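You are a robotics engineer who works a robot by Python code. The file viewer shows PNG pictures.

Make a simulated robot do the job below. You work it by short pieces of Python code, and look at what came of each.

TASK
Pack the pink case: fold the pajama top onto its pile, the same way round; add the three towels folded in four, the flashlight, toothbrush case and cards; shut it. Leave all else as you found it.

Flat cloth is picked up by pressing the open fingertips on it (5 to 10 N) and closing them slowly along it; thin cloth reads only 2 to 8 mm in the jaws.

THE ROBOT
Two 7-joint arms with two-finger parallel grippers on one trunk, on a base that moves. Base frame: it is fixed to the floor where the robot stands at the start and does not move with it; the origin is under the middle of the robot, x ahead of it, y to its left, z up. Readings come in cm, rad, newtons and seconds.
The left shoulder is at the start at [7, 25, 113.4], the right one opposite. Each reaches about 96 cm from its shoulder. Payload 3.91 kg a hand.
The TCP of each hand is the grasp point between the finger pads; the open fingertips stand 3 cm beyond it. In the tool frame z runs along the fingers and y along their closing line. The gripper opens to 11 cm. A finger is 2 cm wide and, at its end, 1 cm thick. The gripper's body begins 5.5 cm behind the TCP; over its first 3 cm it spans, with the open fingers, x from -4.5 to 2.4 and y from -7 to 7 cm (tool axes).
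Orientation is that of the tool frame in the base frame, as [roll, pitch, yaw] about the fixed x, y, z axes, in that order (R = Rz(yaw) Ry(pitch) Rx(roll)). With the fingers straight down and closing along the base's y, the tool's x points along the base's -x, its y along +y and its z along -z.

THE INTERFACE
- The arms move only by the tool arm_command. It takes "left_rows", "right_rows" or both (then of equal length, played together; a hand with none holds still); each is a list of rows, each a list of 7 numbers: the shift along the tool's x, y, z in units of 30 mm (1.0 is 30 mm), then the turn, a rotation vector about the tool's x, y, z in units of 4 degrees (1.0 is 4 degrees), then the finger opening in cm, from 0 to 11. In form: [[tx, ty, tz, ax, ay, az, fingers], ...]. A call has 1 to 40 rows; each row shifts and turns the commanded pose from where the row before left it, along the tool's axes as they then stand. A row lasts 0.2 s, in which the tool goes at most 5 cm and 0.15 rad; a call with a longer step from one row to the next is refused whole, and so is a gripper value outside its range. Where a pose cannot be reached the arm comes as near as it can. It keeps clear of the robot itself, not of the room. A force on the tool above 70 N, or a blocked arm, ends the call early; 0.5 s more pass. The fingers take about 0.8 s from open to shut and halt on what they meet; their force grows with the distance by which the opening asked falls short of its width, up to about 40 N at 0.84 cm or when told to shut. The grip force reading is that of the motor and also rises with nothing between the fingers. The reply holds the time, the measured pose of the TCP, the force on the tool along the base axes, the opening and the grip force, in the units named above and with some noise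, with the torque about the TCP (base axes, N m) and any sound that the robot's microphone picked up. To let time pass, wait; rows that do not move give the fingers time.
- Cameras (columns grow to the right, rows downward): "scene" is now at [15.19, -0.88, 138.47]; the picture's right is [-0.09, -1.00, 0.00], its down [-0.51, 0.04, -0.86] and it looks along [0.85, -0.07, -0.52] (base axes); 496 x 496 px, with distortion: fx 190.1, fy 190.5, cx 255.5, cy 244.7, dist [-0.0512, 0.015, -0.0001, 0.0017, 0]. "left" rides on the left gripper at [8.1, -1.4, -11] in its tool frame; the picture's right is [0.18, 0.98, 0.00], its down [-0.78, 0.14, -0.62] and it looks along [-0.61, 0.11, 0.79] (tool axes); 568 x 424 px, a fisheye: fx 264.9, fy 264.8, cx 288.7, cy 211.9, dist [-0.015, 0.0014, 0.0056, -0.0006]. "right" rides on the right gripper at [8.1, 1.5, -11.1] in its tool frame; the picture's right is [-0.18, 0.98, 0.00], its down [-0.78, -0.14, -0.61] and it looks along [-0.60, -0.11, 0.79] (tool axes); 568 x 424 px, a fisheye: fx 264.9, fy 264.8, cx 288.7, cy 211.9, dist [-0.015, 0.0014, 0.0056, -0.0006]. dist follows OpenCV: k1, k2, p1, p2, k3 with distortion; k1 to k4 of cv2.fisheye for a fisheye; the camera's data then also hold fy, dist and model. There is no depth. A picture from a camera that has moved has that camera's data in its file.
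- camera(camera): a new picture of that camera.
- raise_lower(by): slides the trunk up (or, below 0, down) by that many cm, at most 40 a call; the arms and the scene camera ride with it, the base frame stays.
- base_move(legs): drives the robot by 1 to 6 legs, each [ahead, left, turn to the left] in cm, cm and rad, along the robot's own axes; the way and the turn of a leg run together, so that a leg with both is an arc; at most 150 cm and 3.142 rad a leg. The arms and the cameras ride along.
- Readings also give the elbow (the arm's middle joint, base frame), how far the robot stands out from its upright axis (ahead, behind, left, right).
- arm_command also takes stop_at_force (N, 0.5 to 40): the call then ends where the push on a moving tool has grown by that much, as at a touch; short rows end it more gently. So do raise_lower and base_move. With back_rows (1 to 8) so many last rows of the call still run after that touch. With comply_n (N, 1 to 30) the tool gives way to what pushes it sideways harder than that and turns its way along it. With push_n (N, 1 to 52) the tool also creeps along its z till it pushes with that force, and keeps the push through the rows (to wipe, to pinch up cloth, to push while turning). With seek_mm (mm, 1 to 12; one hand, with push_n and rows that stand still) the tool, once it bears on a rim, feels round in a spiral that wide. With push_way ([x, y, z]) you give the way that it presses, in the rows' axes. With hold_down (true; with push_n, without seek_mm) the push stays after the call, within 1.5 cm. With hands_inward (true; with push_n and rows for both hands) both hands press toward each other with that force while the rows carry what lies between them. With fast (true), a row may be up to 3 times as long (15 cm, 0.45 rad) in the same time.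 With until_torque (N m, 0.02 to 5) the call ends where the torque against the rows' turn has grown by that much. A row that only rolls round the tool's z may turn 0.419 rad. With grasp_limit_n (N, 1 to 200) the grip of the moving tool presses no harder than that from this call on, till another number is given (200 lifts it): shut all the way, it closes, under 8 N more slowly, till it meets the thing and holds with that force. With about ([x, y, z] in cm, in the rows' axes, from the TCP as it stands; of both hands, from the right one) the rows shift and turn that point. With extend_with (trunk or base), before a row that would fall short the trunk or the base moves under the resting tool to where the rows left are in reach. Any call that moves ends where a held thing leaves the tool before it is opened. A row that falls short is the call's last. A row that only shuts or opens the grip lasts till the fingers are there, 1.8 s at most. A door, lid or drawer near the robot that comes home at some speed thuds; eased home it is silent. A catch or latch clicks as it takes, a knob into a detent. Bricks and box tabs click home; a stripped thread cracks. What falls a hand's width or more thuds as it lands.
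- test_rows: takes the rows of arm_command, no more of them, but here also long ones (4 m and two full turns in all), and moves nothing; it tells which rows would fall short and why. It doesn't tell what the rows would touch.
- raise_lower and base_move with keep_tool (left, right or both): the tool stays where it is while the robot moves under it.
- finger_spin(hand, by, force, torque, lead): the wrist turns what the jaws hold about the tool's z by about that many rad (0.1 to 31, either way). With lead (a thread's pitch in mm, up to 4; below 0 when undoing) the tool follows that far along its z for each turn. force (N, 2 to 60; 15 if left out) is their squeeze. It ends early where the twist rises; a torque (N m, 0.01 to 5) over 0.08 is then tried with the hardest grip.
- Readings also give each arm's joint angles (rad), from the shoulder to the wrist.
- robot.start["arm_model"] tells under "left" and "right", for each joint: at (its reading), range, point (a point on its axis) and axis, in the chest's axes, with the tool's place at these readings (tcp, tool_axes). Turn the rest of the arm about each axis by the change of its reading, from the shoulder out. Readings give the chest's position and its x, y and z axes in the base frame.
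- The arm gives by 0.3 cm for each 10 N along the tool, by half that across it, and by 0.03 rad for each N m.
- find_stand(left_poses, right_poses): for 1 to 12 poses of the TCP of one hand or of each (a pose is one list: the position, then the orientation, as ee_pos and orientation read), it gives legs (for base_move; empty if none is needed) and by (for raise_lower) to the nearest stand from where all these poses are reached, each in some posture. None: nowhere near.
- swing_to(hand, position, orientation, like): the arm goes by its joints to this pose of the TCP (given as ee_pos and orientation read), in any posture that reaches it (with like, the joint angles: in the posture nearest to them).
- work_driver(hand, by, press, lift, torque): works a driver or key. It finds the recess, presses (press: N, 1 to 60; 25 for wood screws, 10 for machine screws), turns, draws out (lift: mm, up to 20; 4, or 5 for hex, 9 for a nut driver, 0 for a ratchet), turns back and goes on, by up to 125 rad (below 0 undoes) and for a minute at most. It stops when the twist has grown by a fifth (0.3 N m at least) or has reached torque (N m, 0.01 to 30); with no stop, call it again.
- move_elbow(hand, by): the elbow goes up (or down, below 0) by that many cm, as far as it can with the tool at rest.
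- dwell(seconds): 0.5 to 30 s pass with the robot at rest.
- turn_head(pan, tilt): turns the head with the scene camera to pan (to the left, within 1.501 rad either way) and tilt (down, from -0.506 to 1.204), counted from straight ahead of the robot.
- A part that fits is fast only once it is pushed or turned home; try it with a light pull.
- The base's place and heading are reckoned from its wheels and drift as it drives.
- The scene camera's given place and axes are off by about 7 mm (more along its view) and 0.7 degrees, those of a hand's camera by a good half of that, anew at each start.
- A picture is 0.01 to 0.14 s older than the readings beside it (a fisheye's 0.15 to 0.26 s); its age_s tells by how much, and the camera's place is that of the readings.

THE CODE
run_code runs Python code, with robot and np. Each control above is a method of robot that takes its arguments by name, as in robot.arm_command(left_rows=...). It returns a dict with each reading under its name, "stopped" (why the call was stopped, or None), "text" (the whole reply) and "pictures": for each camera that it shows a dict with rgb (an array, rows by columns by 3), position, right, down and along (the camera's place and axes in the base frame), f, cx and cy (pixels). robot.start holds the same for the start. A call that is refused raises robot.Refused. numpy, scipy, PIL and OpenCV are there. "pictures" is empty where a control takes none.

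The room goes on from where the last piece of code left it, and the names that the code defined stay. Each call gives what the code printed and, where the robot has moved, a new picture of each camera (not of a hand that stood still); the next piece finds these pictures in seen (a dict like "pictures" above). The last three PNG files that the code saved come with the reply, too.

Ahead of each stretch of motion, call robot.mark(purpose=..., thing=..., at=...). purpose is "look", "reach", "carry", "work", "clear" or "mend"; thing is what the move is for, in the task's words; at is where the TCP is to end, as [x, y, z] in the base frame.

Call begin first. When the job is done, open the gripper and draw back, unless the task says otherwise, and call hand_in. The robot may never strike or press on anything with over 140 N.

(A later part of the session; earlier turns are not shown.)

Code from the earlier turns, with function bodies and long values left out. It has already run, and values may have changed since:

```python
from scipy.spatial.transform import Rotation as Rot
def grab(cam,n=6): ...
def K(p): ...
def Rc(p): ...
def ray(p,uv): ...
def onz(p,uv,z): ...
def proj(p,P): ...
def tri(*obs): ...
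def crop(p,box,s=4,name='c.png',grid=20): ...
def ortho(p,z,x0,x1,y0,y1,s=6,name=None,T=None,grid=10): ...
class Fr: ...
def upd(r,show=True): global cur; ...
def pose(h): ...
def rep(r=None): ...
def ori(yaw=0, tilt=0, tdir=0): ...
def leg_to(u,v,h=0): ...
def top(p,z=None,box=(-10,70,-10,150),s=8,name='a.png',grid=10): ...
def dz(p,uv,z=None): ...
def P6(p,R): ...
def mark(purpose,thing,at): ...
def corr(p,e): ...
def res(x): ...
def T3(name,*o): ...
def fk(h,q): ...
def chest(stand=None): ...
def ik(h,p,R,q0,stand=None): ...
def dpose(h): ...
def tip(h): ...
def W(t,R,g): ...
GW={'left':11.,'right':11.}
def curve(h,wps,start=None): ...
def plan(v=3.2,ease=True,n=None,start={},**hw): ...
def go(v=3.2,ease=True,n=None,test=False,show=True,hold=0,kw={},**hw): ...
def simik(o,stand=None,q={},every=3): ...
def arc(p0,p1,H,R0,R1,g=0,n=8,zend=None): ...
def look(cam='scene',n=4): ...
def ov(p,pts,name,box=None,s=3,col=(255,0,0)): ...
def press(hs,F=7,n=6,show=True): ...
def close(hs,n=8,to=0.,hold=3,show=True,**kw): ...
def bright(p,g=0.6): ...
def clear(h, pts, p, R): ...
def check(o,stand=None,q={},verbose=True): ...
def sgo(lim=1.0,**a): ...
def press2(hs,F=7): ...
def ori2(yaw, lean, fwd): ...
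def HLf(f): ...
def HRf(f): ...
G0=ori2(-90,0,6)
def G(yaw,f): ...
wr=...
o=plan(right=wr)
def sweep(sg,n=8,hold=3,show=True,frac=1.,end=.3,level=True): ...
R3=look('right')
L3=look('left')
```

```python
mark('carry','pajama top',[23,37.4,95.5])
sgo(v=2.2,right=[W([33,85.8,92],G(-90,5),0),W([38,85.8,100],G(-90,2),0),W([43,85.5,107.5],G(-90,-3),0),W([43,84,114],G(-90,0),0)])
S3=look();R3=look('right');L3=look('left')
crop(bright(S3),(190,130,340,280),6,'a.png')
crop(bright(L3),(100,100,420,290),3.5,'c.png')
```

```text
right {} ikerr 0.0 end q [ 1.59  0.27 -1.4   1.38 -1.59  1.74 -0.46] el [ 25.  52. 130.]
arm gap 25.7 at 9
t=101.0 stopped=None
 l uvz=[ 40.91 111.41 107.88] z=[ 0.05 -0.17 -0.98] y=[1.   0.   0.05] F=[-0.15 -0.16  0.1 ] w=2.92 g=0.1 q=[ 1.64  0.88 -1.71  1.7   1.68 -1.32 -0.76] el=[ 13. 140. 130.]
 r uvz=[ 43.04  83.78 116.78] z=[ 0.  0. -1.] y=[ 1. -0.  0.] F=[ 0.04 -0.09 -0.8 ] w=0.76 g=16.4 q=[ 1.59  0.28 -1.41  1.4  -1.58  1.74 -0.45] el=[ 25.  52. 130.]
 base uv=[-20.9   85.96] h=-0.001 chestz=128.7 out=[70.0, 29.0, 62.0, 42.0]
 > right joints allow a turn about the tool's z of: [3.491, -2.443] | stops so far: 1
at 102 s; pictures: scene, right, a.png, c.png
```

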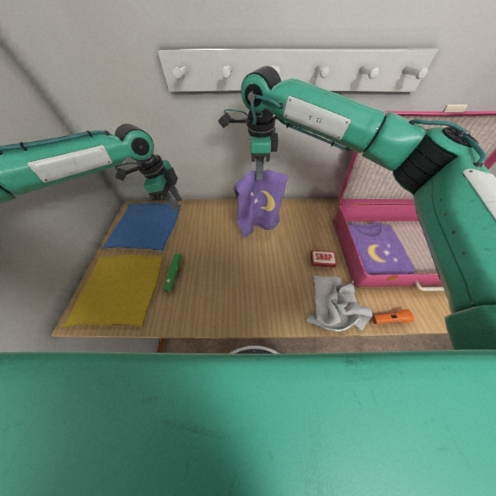

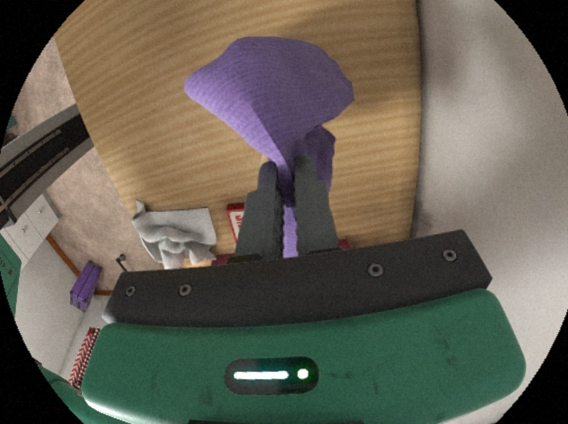

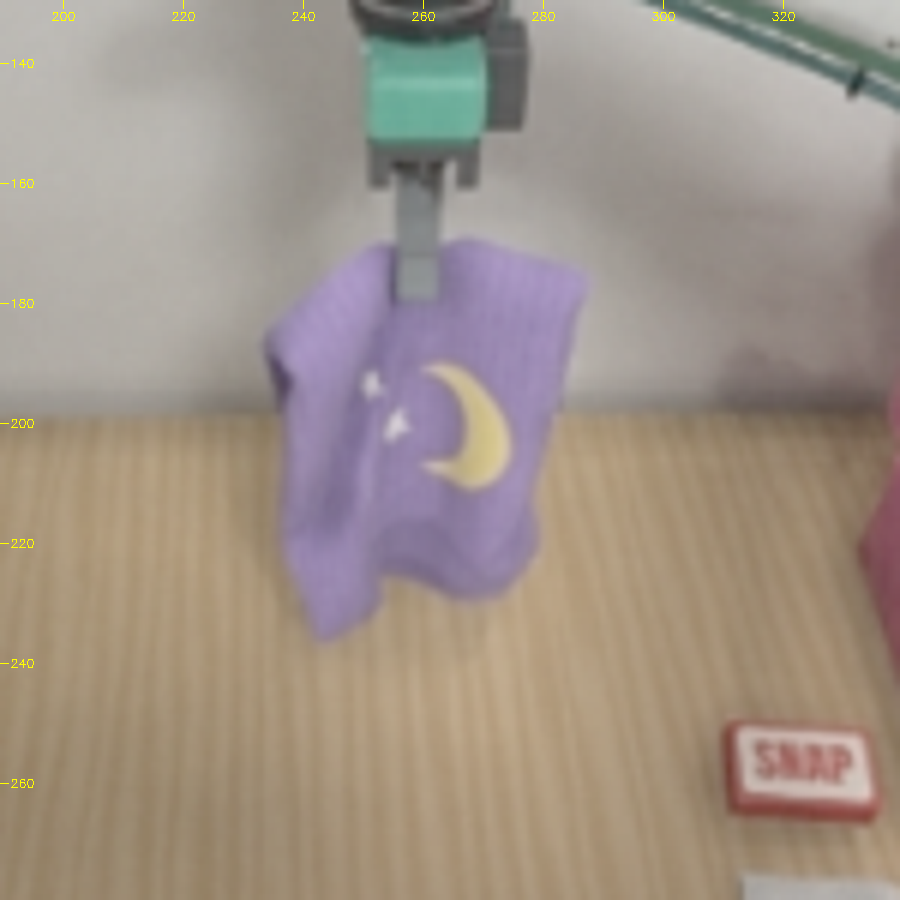

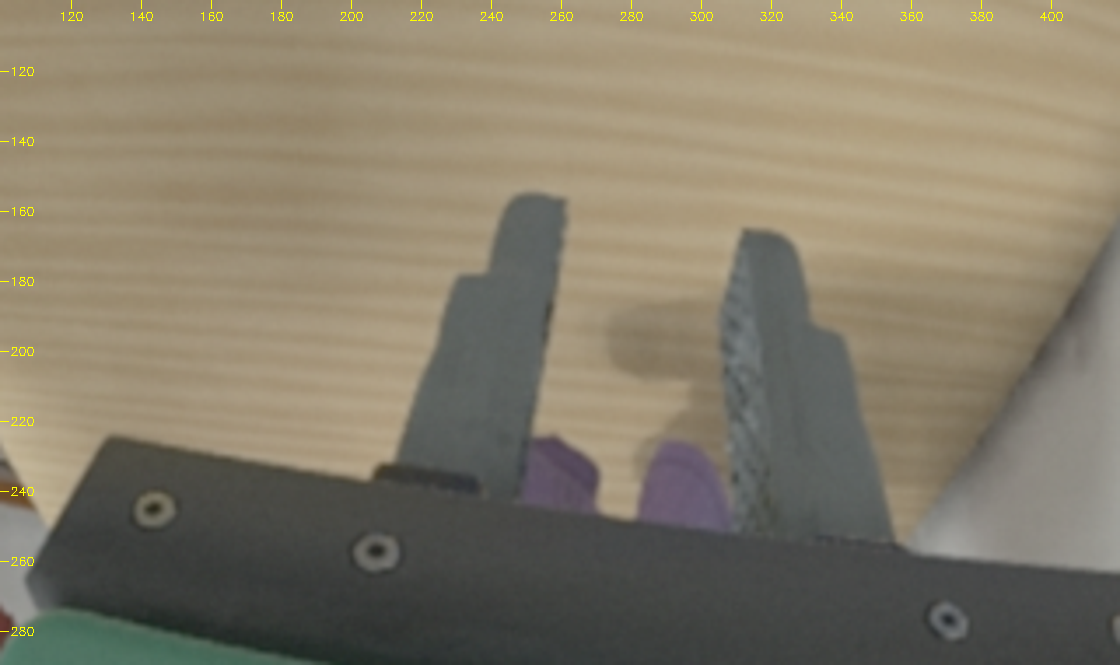

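```python
sgo(v=2.6,right=[W([40,77,118.5],G(-135,0),0),W([38,66,121],G(-190,0),0),W([38,51,121.5],G(-245,8),0),W([40.5,38.5,120.5],G(-270,17),0),W([43,37.4,116],G(-270,22),0)])
S3=look();R3=look('right')
crop(bright(S3),(320,130,470,300),6,'a.png')
crop(bright(R3),(100,0,500,270),3,'c.png')
```

```text
right {} ikerr 0.0 end q [ 1.56  1.23 -1.36  1.67 -1.71  1.42  2.  ] el [  1.  24. 129.]
arm gap 28.9 at 0
t=112.4 stopped=None
 l uvz=[ 40.91 111.2  107.93] z=[ 0.05 -0.17 -0.98] y=[1.   0.   0.05] F=[-0.09 -0.04  0.2 ] w=2.92 g=0.1 q=[ 1.65  0.87 -1.72  1.7   1.69 -1.31 -0.76] el=[ 13. 140. 130.]
 r uvz=[ 41.82  37.39 118.65] z=[ 0.37  0.01 -0.93] y=[-0.93  0.   -0.37] F=[ 0.16 -0.15 -0.4 ] w=0.69 g=14.1 q=[ 1.62  1.24 -1.44  1.68 -1.69  1.4   2.01] el=[  0.  24. 130.]
 base uv=[-20.9   85.96] h=-0.001 chestz=128.6 out=[67.0, 29.0, 62.0, 70.0]
 > right joints allow a turn about the tool's z of: [0.873, -4.887] | stops so far: 1
at 114 s; pictures: scene, right, a.png, c.png
```

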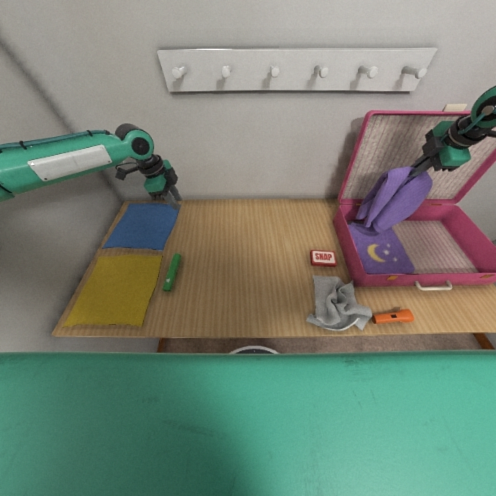

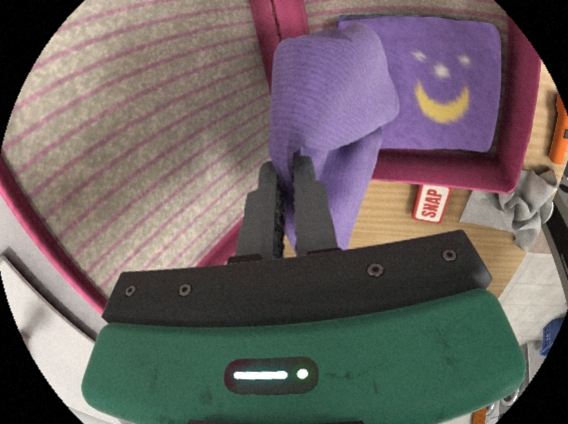

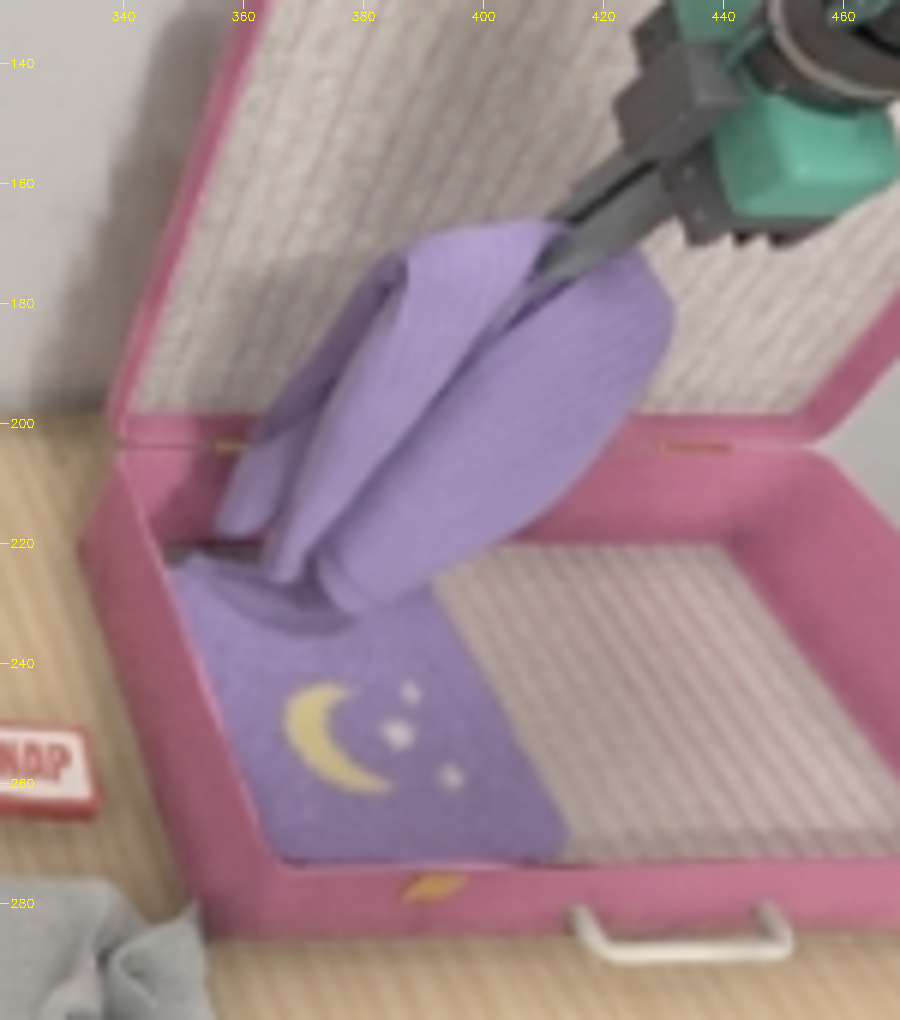

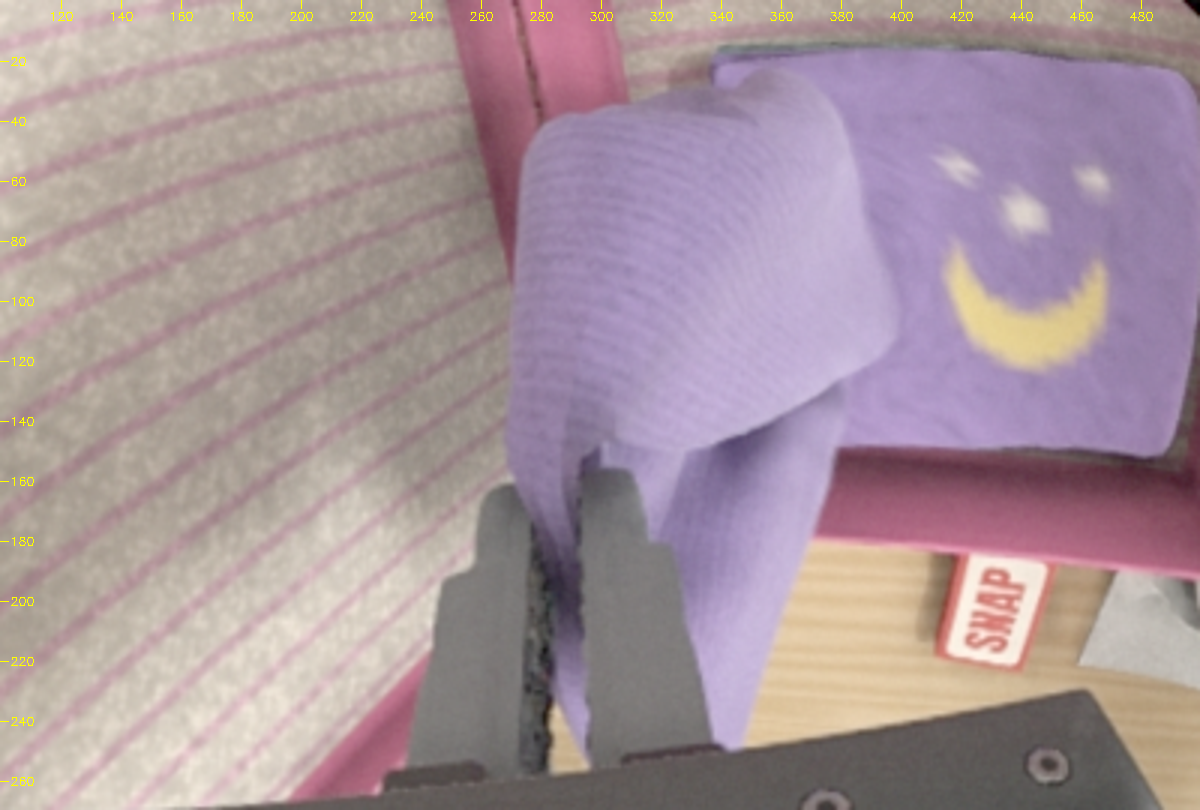

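```python
sgo(v=2.2,right=[W([42.5,37.4,116],G(-270,-12),0)])
S3=look();R3=look('right')
crop(bright(S3),(320,130,470,300),6,'a.png')
crop(bright(R3),(100,0,500,270),3,'c.png')
```

```text
right {'lid': (4.4, 11)} ikerr 0.0 end q [ 1.69  0.93 -1.52  1.18 -1.5   1.93  1.84] el [ 11.  30. 132.]
arm gap 50.0 at 0
t=116.6 stopped=None
 l uvz=[ 40.9  111.24 107.93] z=[ 0.05 -0.17 -0.98] y=[1.   0.   0.05] F=[-0.19 -0.07  0.  ] w=2.92 g=0.1 q=[ 1.65  0.87 -1.72  1.7   1.69 -1.31 -0.76] el=[ 13. 140. 130.]
 r uvz=[ 43.09  37.42 118.93] z=[-0.21  0.   -0.98] y=[-0.98  0.    0.21] F=[-0.09 -0.04 -0.7 ] w=0.69 g=13.0 q=[ 1.71  0.94 -1.55  1.21 -1.49  1.92  1.85] el=[ 11.  30. 132.]
 base uv=[-20.9   85.96] h=-0.001 chestz=128.7 out=[74.0, 29.0, 62.0, 63.0]
 > right joints allow a turn about the tool's z of: [1.047, -4.712] | stops so far: 1
at 117 s; pictures: scene, right, a.png, c.png
```

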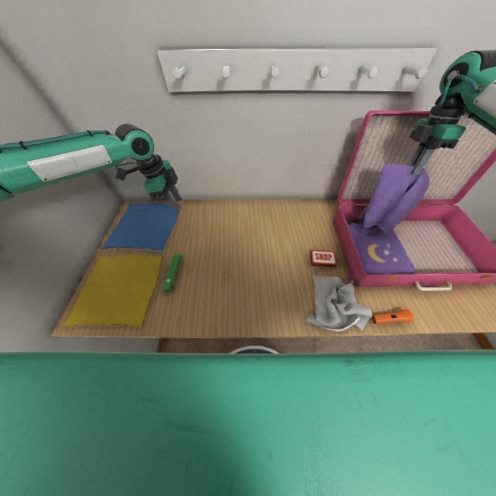

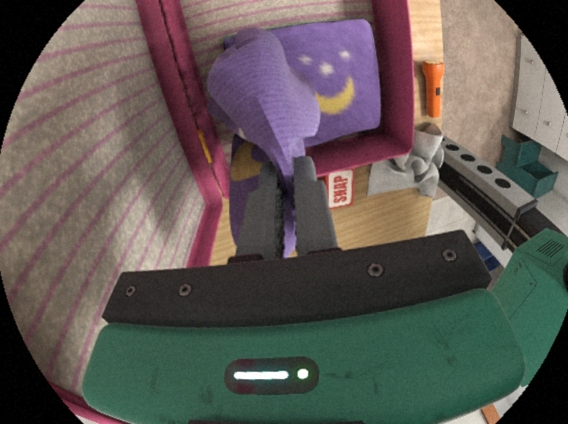

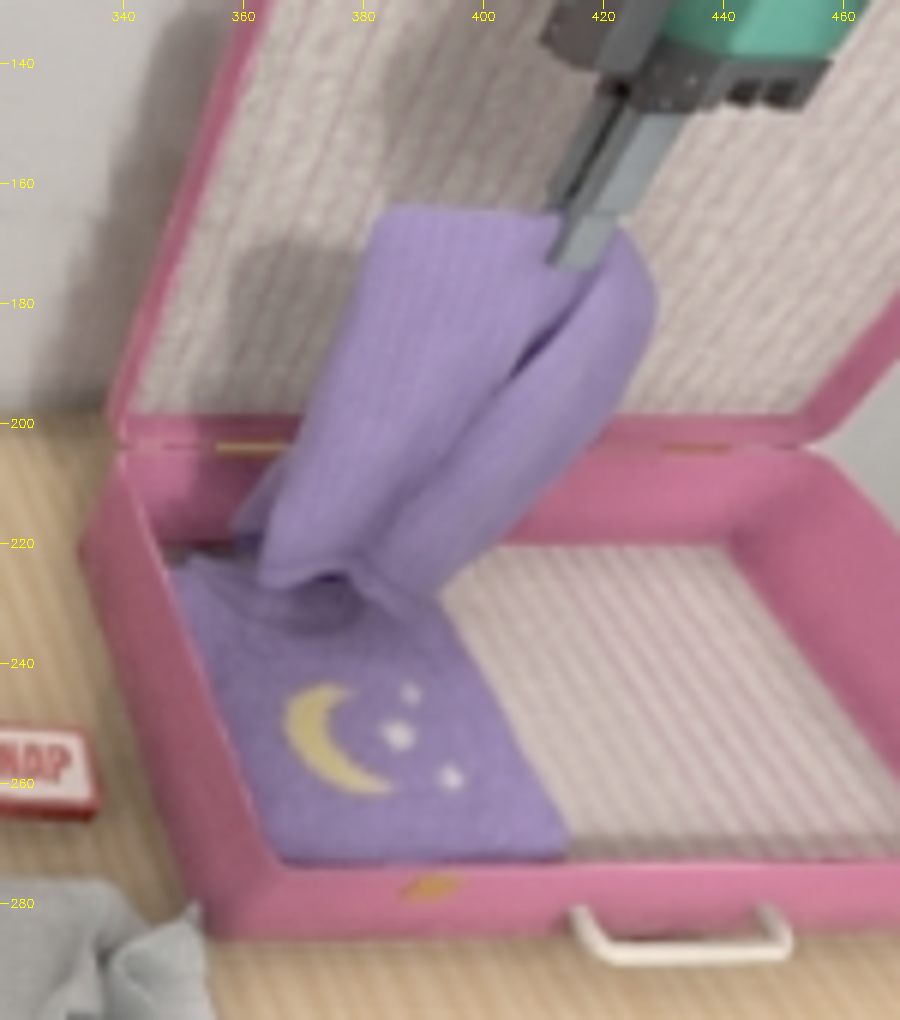

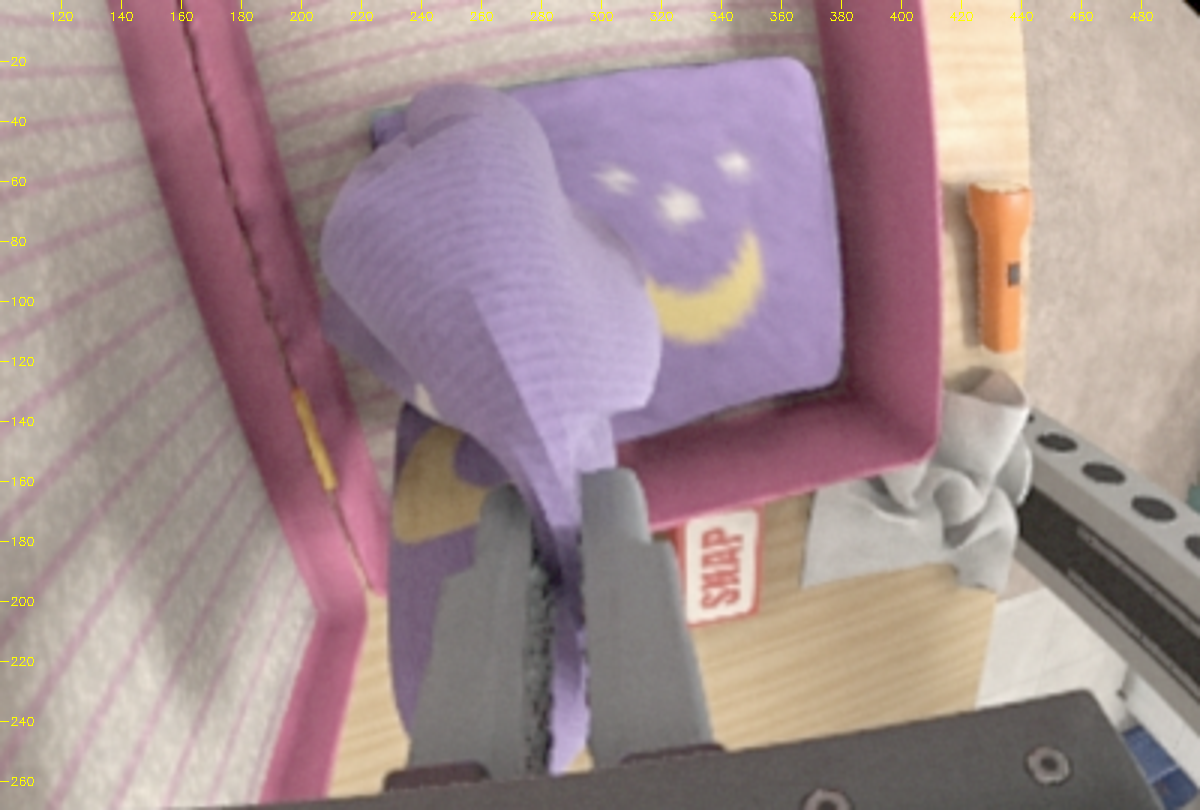

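```python
T3('lower right',(S3,(389,233)),(R3,(252,29)))
for z in (92,94,96): print(z,dz(S3,[(363,226),(389,233),(358,217),(376,225)],z))
for z in (112,115,118): print(z,dz(S3,[(384,164),(429,180)],z))
print('pile',dz(R3,[(224,38),(366,20),(379,125)],90))
```

```text
lower right [40.73 27.28 87.94] [0.75, 0.75]
92 [[41.63 41.02 92.  ]
 [37.99 31.67 92.  ]
 [46.55 41.47 92.  ]
 [42.14 35.39 92.  ]]
94 [[39.92 42.57 94.  ]
 [36.41 33.53 94.  ]
 [44.67 42.99 94.  ]
 [40.42 37.13 94.  ]]
96 [[38.21 44.11 96.  ]
 [34.83 35.4  96.  ]
 [42.79 44.52 96.  ]
 [38.7  38.86 96.  ]]
112 [[ 53.46  38.57 112.  ]
 [ 44.5   26.87 112.  ]]
115 [[ 48.59  42.31 115.  ]
 [ 40.35  31.55 115.  ]]
118 [[ 43.72  46.05 118.  ]
 [ 36.19  36.23 118.  ]]
pile [[44.47 27.19 90.  ]
 [22.85 27.72 90.  ]
 [22.21 46.28 90.  ]]
at 117 s; pictures: none, as the robot has not moved
```

```python
sgo(v=1.8,right=[W([45,37.4,114.8],G(-270,-4),0),W([48,37.4,113.3],G(-270,2),0)],show=False)
sgo(v=2.4,right=[W([46,37.4,111.3],G(-270,0),0),W([41,37.4,109],G(-270,-2),0),W([35.5,37.4,104.8],G(-270,0),0)])
S3=look();R3=look('right')
crop(bright(S3),(330,160,470,300),6,'a.png')
crop(bright(R3),(60,0,460,270),3,'c.png')
```

```text
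right {'lid': (0.6, 7)} ikerr 0.0 end q [ 1.65  0.93 -1.53  1.19 -1.57  1.66  1.83] el [ 11.  30. 131.]
arm gap 50.0 at 7
NOT RUN: every row is in reach
Traceback (most recent call last):
  File "code40", line 2, in <module>
    sgo(v=1.8,right=[W([45,37.4,114.8],G(-270,-4),0),W([48,37.4,113.3],G(-270,2),0)],show=False)
    ~~~^^^^^^^^^^^^^^^^^^^^^^^^^^^^^^^^^^^^^^^^^^^^^^^^^^^^^^^^^^^^^^^^^^^^^^^^^^^^^^^^^^^^^^^^^
  File "code21", line 48, in sgo
    if m<lim or 'every row is in reach' not in t: print('NOT RUN:',t); raise RuntimeError('plan refused')
                                                                       ^^^^^^^^^^^^^^^^^^^^^^^^^^^^^^^^^^
RuntimeError: plan refused
at 117 s; pictures: scene
```

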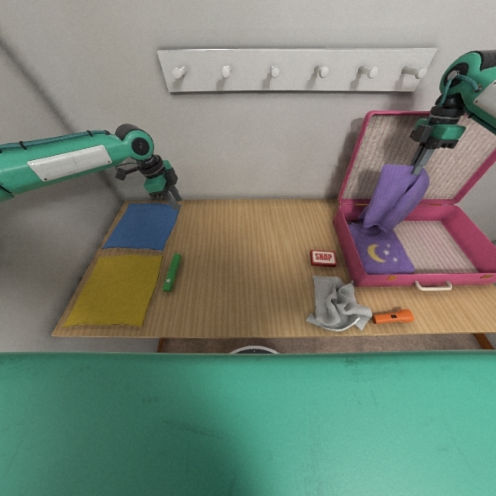

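```python
sgo(v=1.8,right=[W([45,37.4,114.8],G(-270,-2),0),W([47.6,37.4,113.3],G(-270,4),0)],show=False)
sgo(v=2.4,right=[W([45.8,37.4,111.3],G(-270,1),0),W([41,37.4,109],G(-270,-2),0),W([35.5,37.4,104.8],G(-270,0),0)])
S3=look();R3=look('right')
crop(bright(S3),(330,160,470,300),6,'a.png')
crop(bright(R3),(60,0,460,270),3,'c.png')
```

```text
right {'lid': (1.3, 7)} ikerr 0.0 end q [ 1.65  0.96 -1.52  1.25 -1.58  1.62  1.85] el [ 10.  29. 131.]
arm gap 50.0 at 7
right {'lid': (1.4, 0)} ikerr 0.0 end q [ 1.53  1.23 -1.56  1.66 -1.59  1.54  2.  ] el [  1.  24. 128.]
arm gap 50.0 at 6
t=121.6 stopped=None
 l uvz=[ 40.89 111.2  107.94] z=[ 0.05 -0.17 -0.98] y=[1.   0.   0.05] F=[-0.02 -0.22  0.2 ] w=2.92 g=0.2 q=[ 1.65  0.87 -1.72  1.7   1.69 -1.31 -0.77] el=[ 13. 140. 130.]
 r uvz=[ 35.48  37.38 107.78] z=[-0. -0. -1.] y=[-1. -0.  0.] F=[ 0.01 -0.32 -0.4 ] w=0.69 g=13.5 q=[ 1.51  1.24 -1.54  1.67 -1.59  1.55  2.  ] el=[  1.  24. 128.]
 base uv=[-20.9   85.96] h=-0.001 chestz=128.7 out=[67.0, 29.0, 62.0, 69.0]
 > right joints allow a turn about the tool's z of: [0.873, -4.887] | stops so far: 1
at 123 s; pictures: scene, right, a.png, c.png
```

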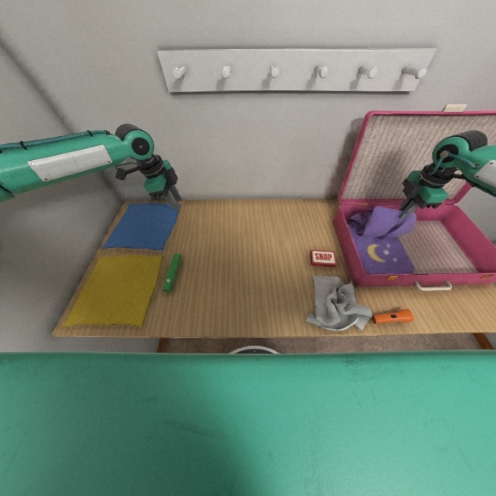

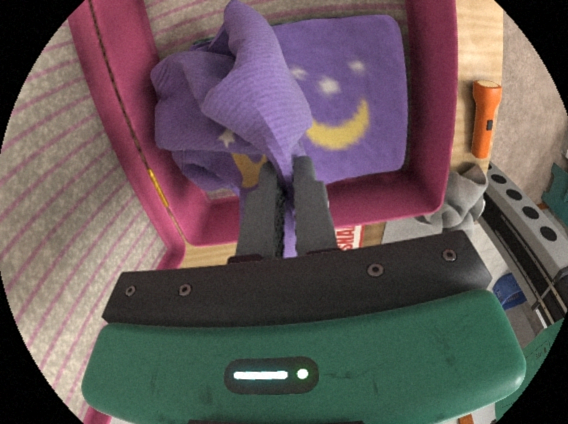

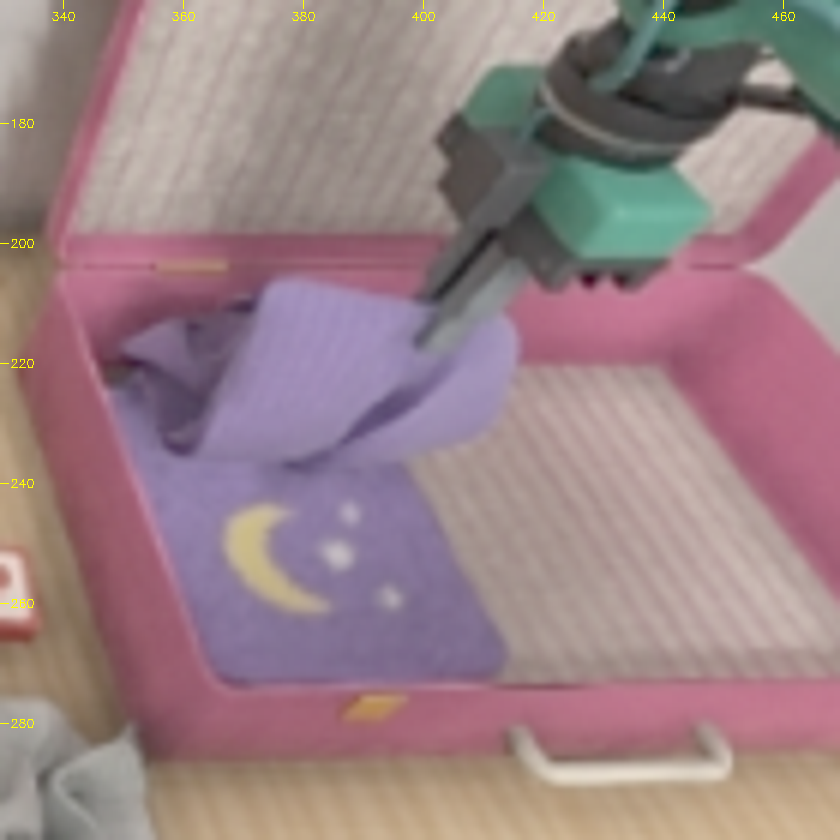

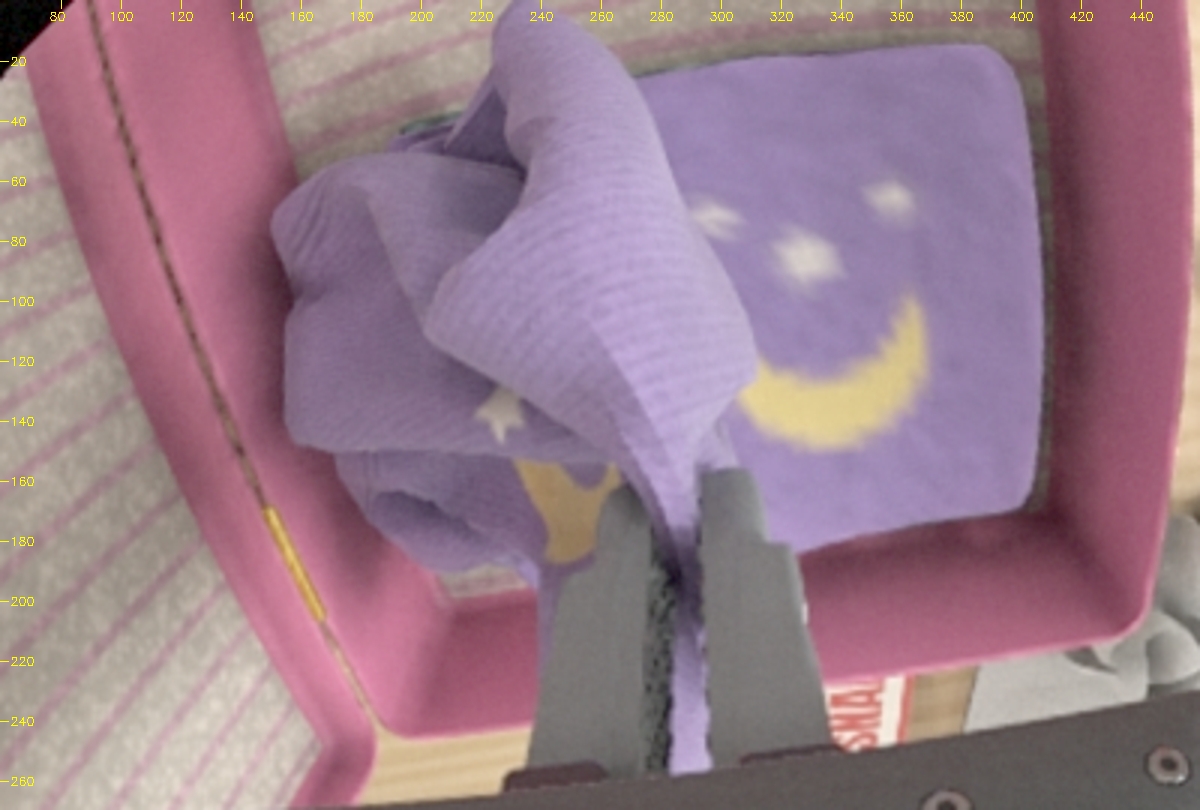

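```python
sgo(v=2.2,right=[W([30,37.4,100],G(-270,2),0),W([25.5,37.4,96],G(-270,8),0),W([23.8,37.4,93.6],G(-270,14),0)])
S3=look();R3=look('right')
crop(bright(S3),(330,180,470,300),7,'a.png')
crop(bright(R3),(40,0,440,270),3,'c.png')
```

```text
right {'rim': (7.7, 10)} ikerr 0.0 end q [ 1.29  1.56 -1.69  2.08 -1.93  1.02  2.19] el [-12.  21. 128.]
arm gap 50.0 at 0
t=126.2 stopped=None
 l uvz=[ 40.91 111.21 107.93] z=[ 0.05 -0.17 -0.98] y=[1.   0.   0.05] F=[0.  0.  0.1] w=2.92 g=0.0 q=[ 1.65  0.87 -1.72  1.7   1.69 -1.31 -0.77] el=[ 13. 140. 130.]
 r uvz=[23.01 37.41 96.5 ] z=[ 0.24 -0.   -0.97] y=[-0.97 -0.   -0.24] F=[ 0.7  -0.16  0.  ] w=0.69 g=13.9 q=[ 1.25  1.57 -1.65  2.09 -1.93  1.02  2.19] el=[-12.  21. 128.]
 base uv=[-20.9   85.96] h=-0.001 chestz=128.7 out=[67.0, 29.0, 62.0, 72.0]
 > right joints allow a turn about the tool's z of: [0.698, -5.061] | stops so far: 1
at 128 s; pictures: scene, right, a.png, c.png
```

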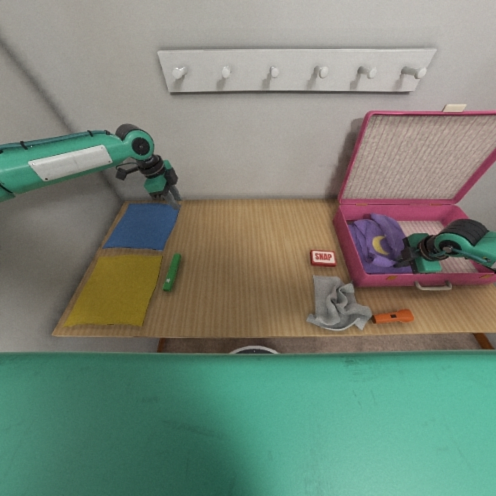

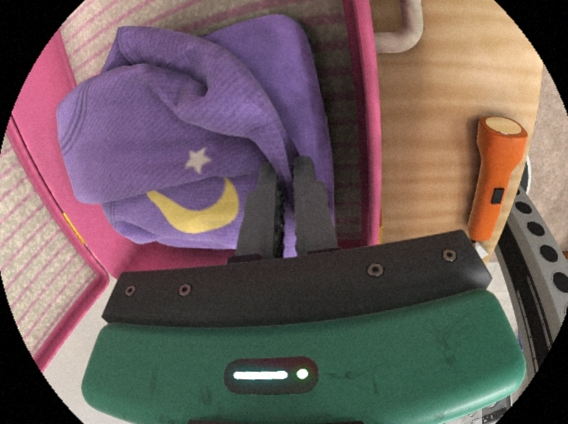

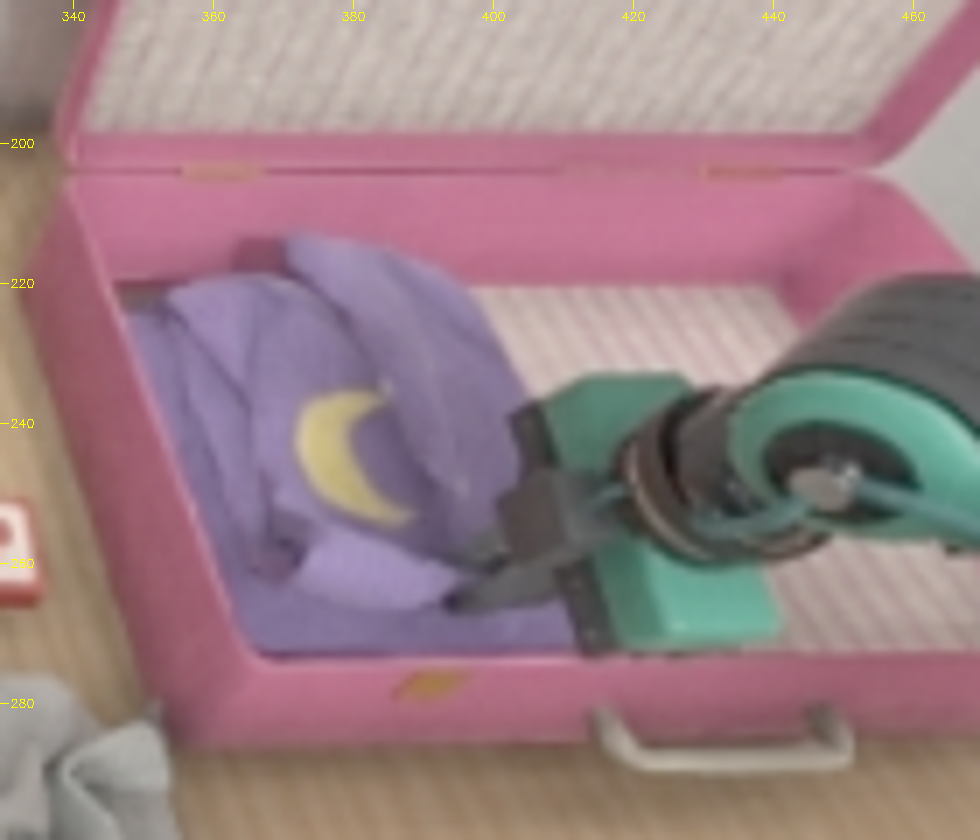

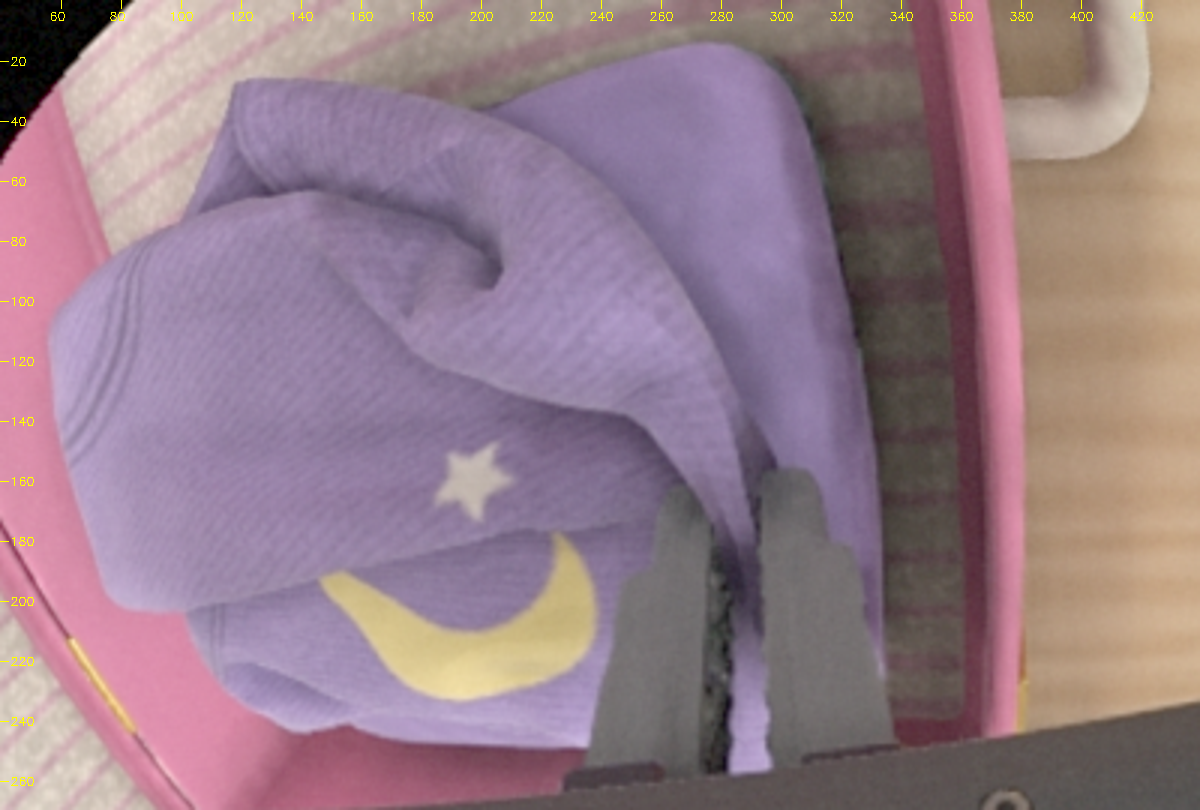

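```python
mark('clear','pajama top',[26,38,110])
close(['right'],n=2,to=2.3,hold=1,show=False)
sgo(right=[W([23.3,37.4,98],G(-270,10),2.3),W([25,43,106],G(-250,3),3),W([27,52,108],G(-225,0),3)],show=False)
mark('mend','pajama top',[27,24,111])
upd(robot.base_move(legs=[leg_to(-21,58)]))
S3=look();R3=look('right');L3=look('left')
_=top(bright(S3),92.5,box=(10,55,15,60),s=22,name='a.png',grid=5)
_=top(bright(R3),92.5,box=(10,55,15,60),s=22,name='b.png',grid=5)
```

```text
right {'rim': (7.6, 0)} ikerr 0.0 end q [ 1.5   1.19 -1.45  2.09 -1.57  1.63  1.68] el [  2.  24. 128.]
arm gap 50.0 at 11
t=134.6 stopped=None
 l uvz=[ 40.8   83.28 107.96] z=[ 0.05 -0.17 -0.98] y=[1.   0.01 0.05] F=[ 0.07 -0.19  0.3 ] w=2.92 g=0.0 q=[ 1.64  0.87 -1.71  1.7   1.68 -1.31 -0.76] el=[ 13. 112. 130.]
 r uvz=[ 27.32  23.97 110.96] z=[-0.01 -0.   -1.  ] y=[-0.71 -0.71  0.01] F=[-0.12 -0.26 -0.3 ] w=2.85 g=0.0 q=[ 1.53  1.2  -1.49  2.1  -1.56  1.62  1.69] el=[  3.  -4. 128.]
 base uv=[-21.05  57.76] h=0.005 chestz=128.7 out=[67.0, 29.0, 62.0, 69.0]
 > stops so far: 1
at 135 s; pictures: scene, right, left, a.png, b.png
```

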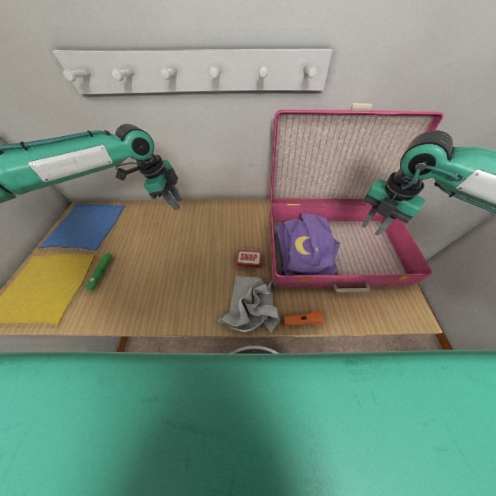

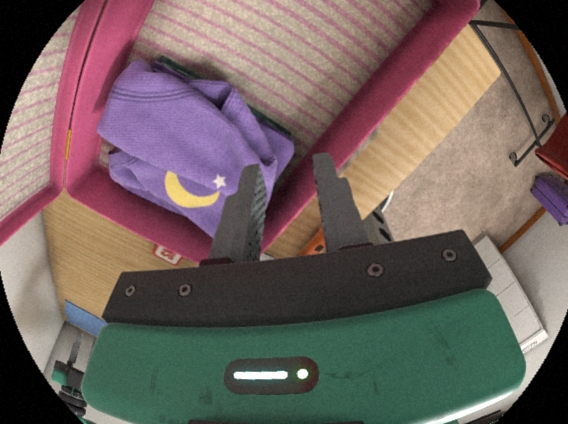

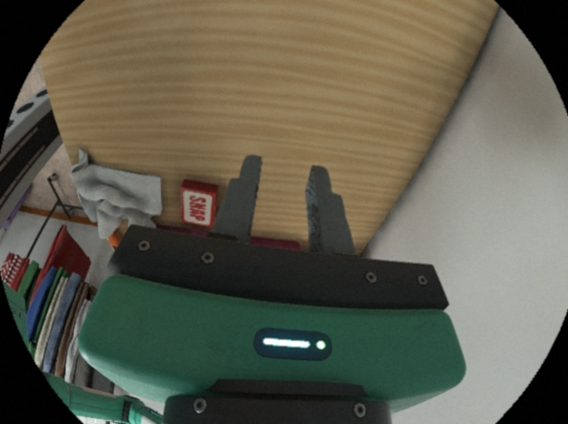

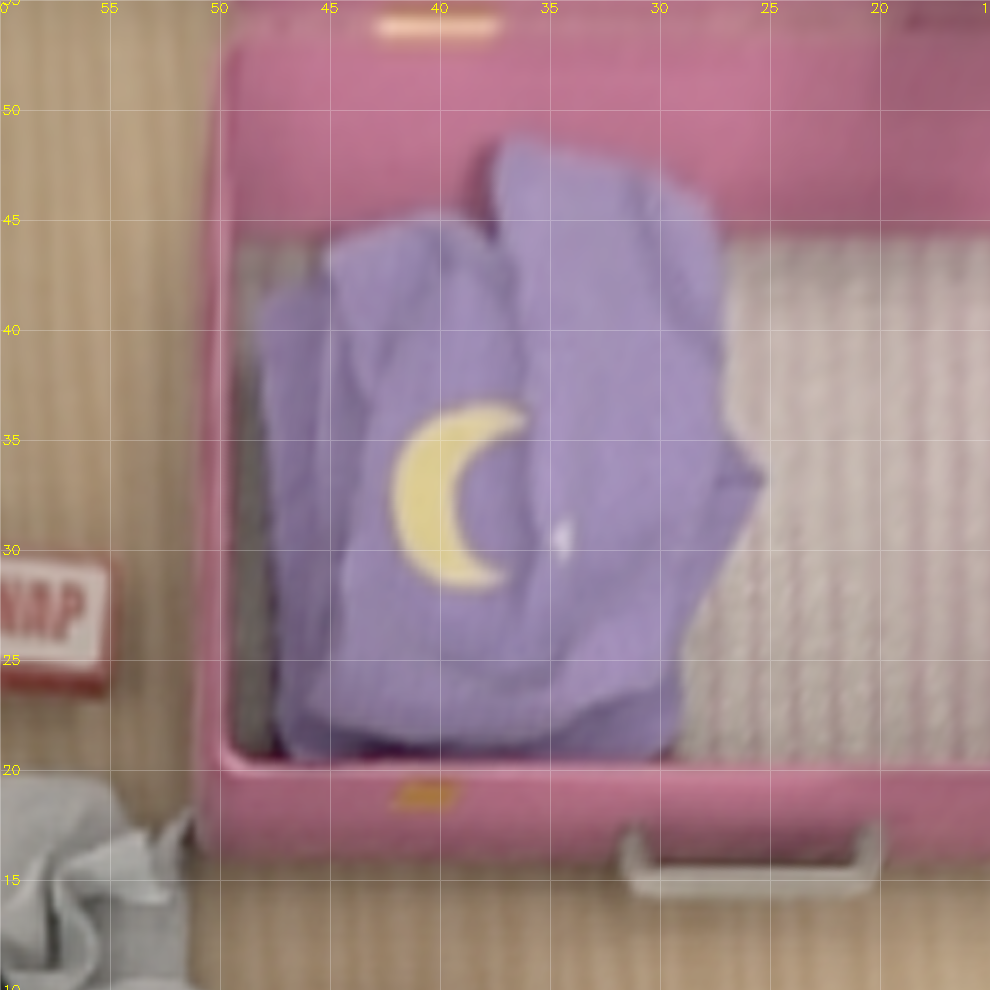

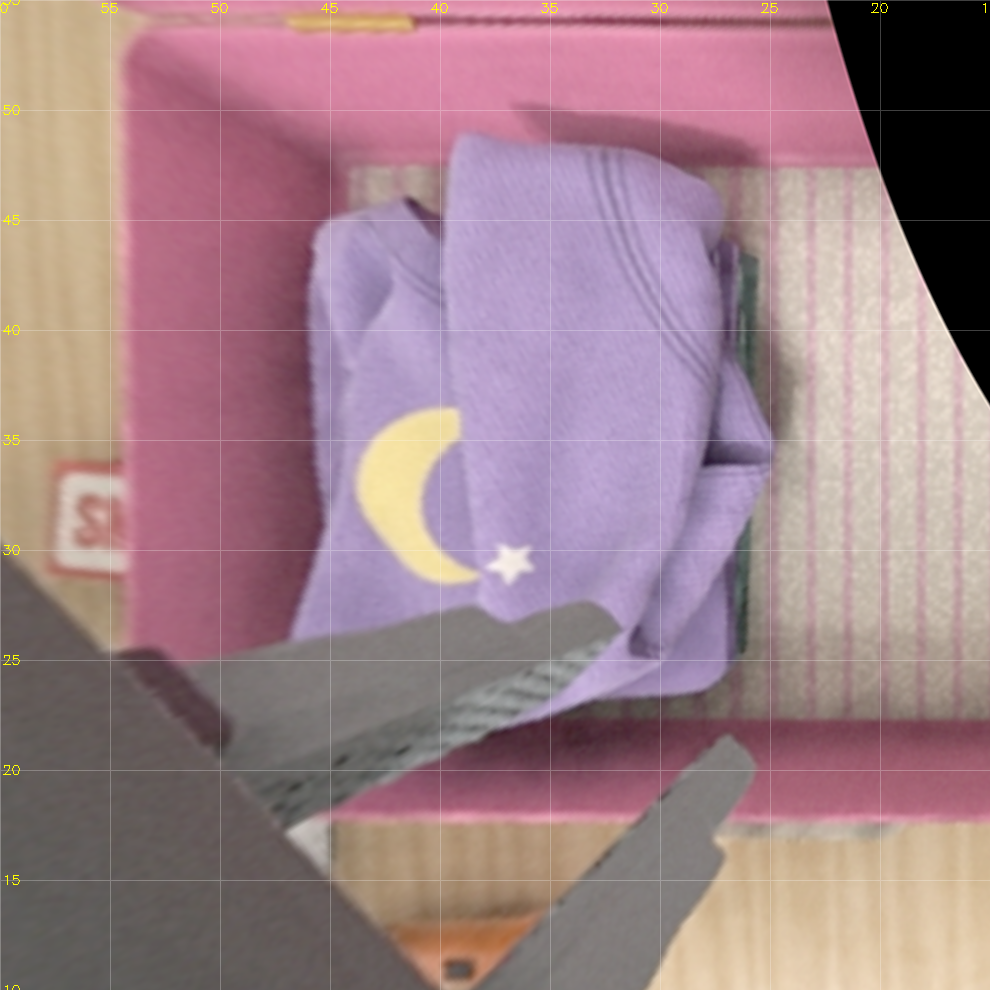

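```python
S3=look(n=10)
crop(bright(S3,.7),(262,195,352,290),11,'a.png',10)
crop(bright(R3,.7),(80,40,320,260),5,'b.png',10)
```

```text
at 135 s; pictures: a.png, b.png
```

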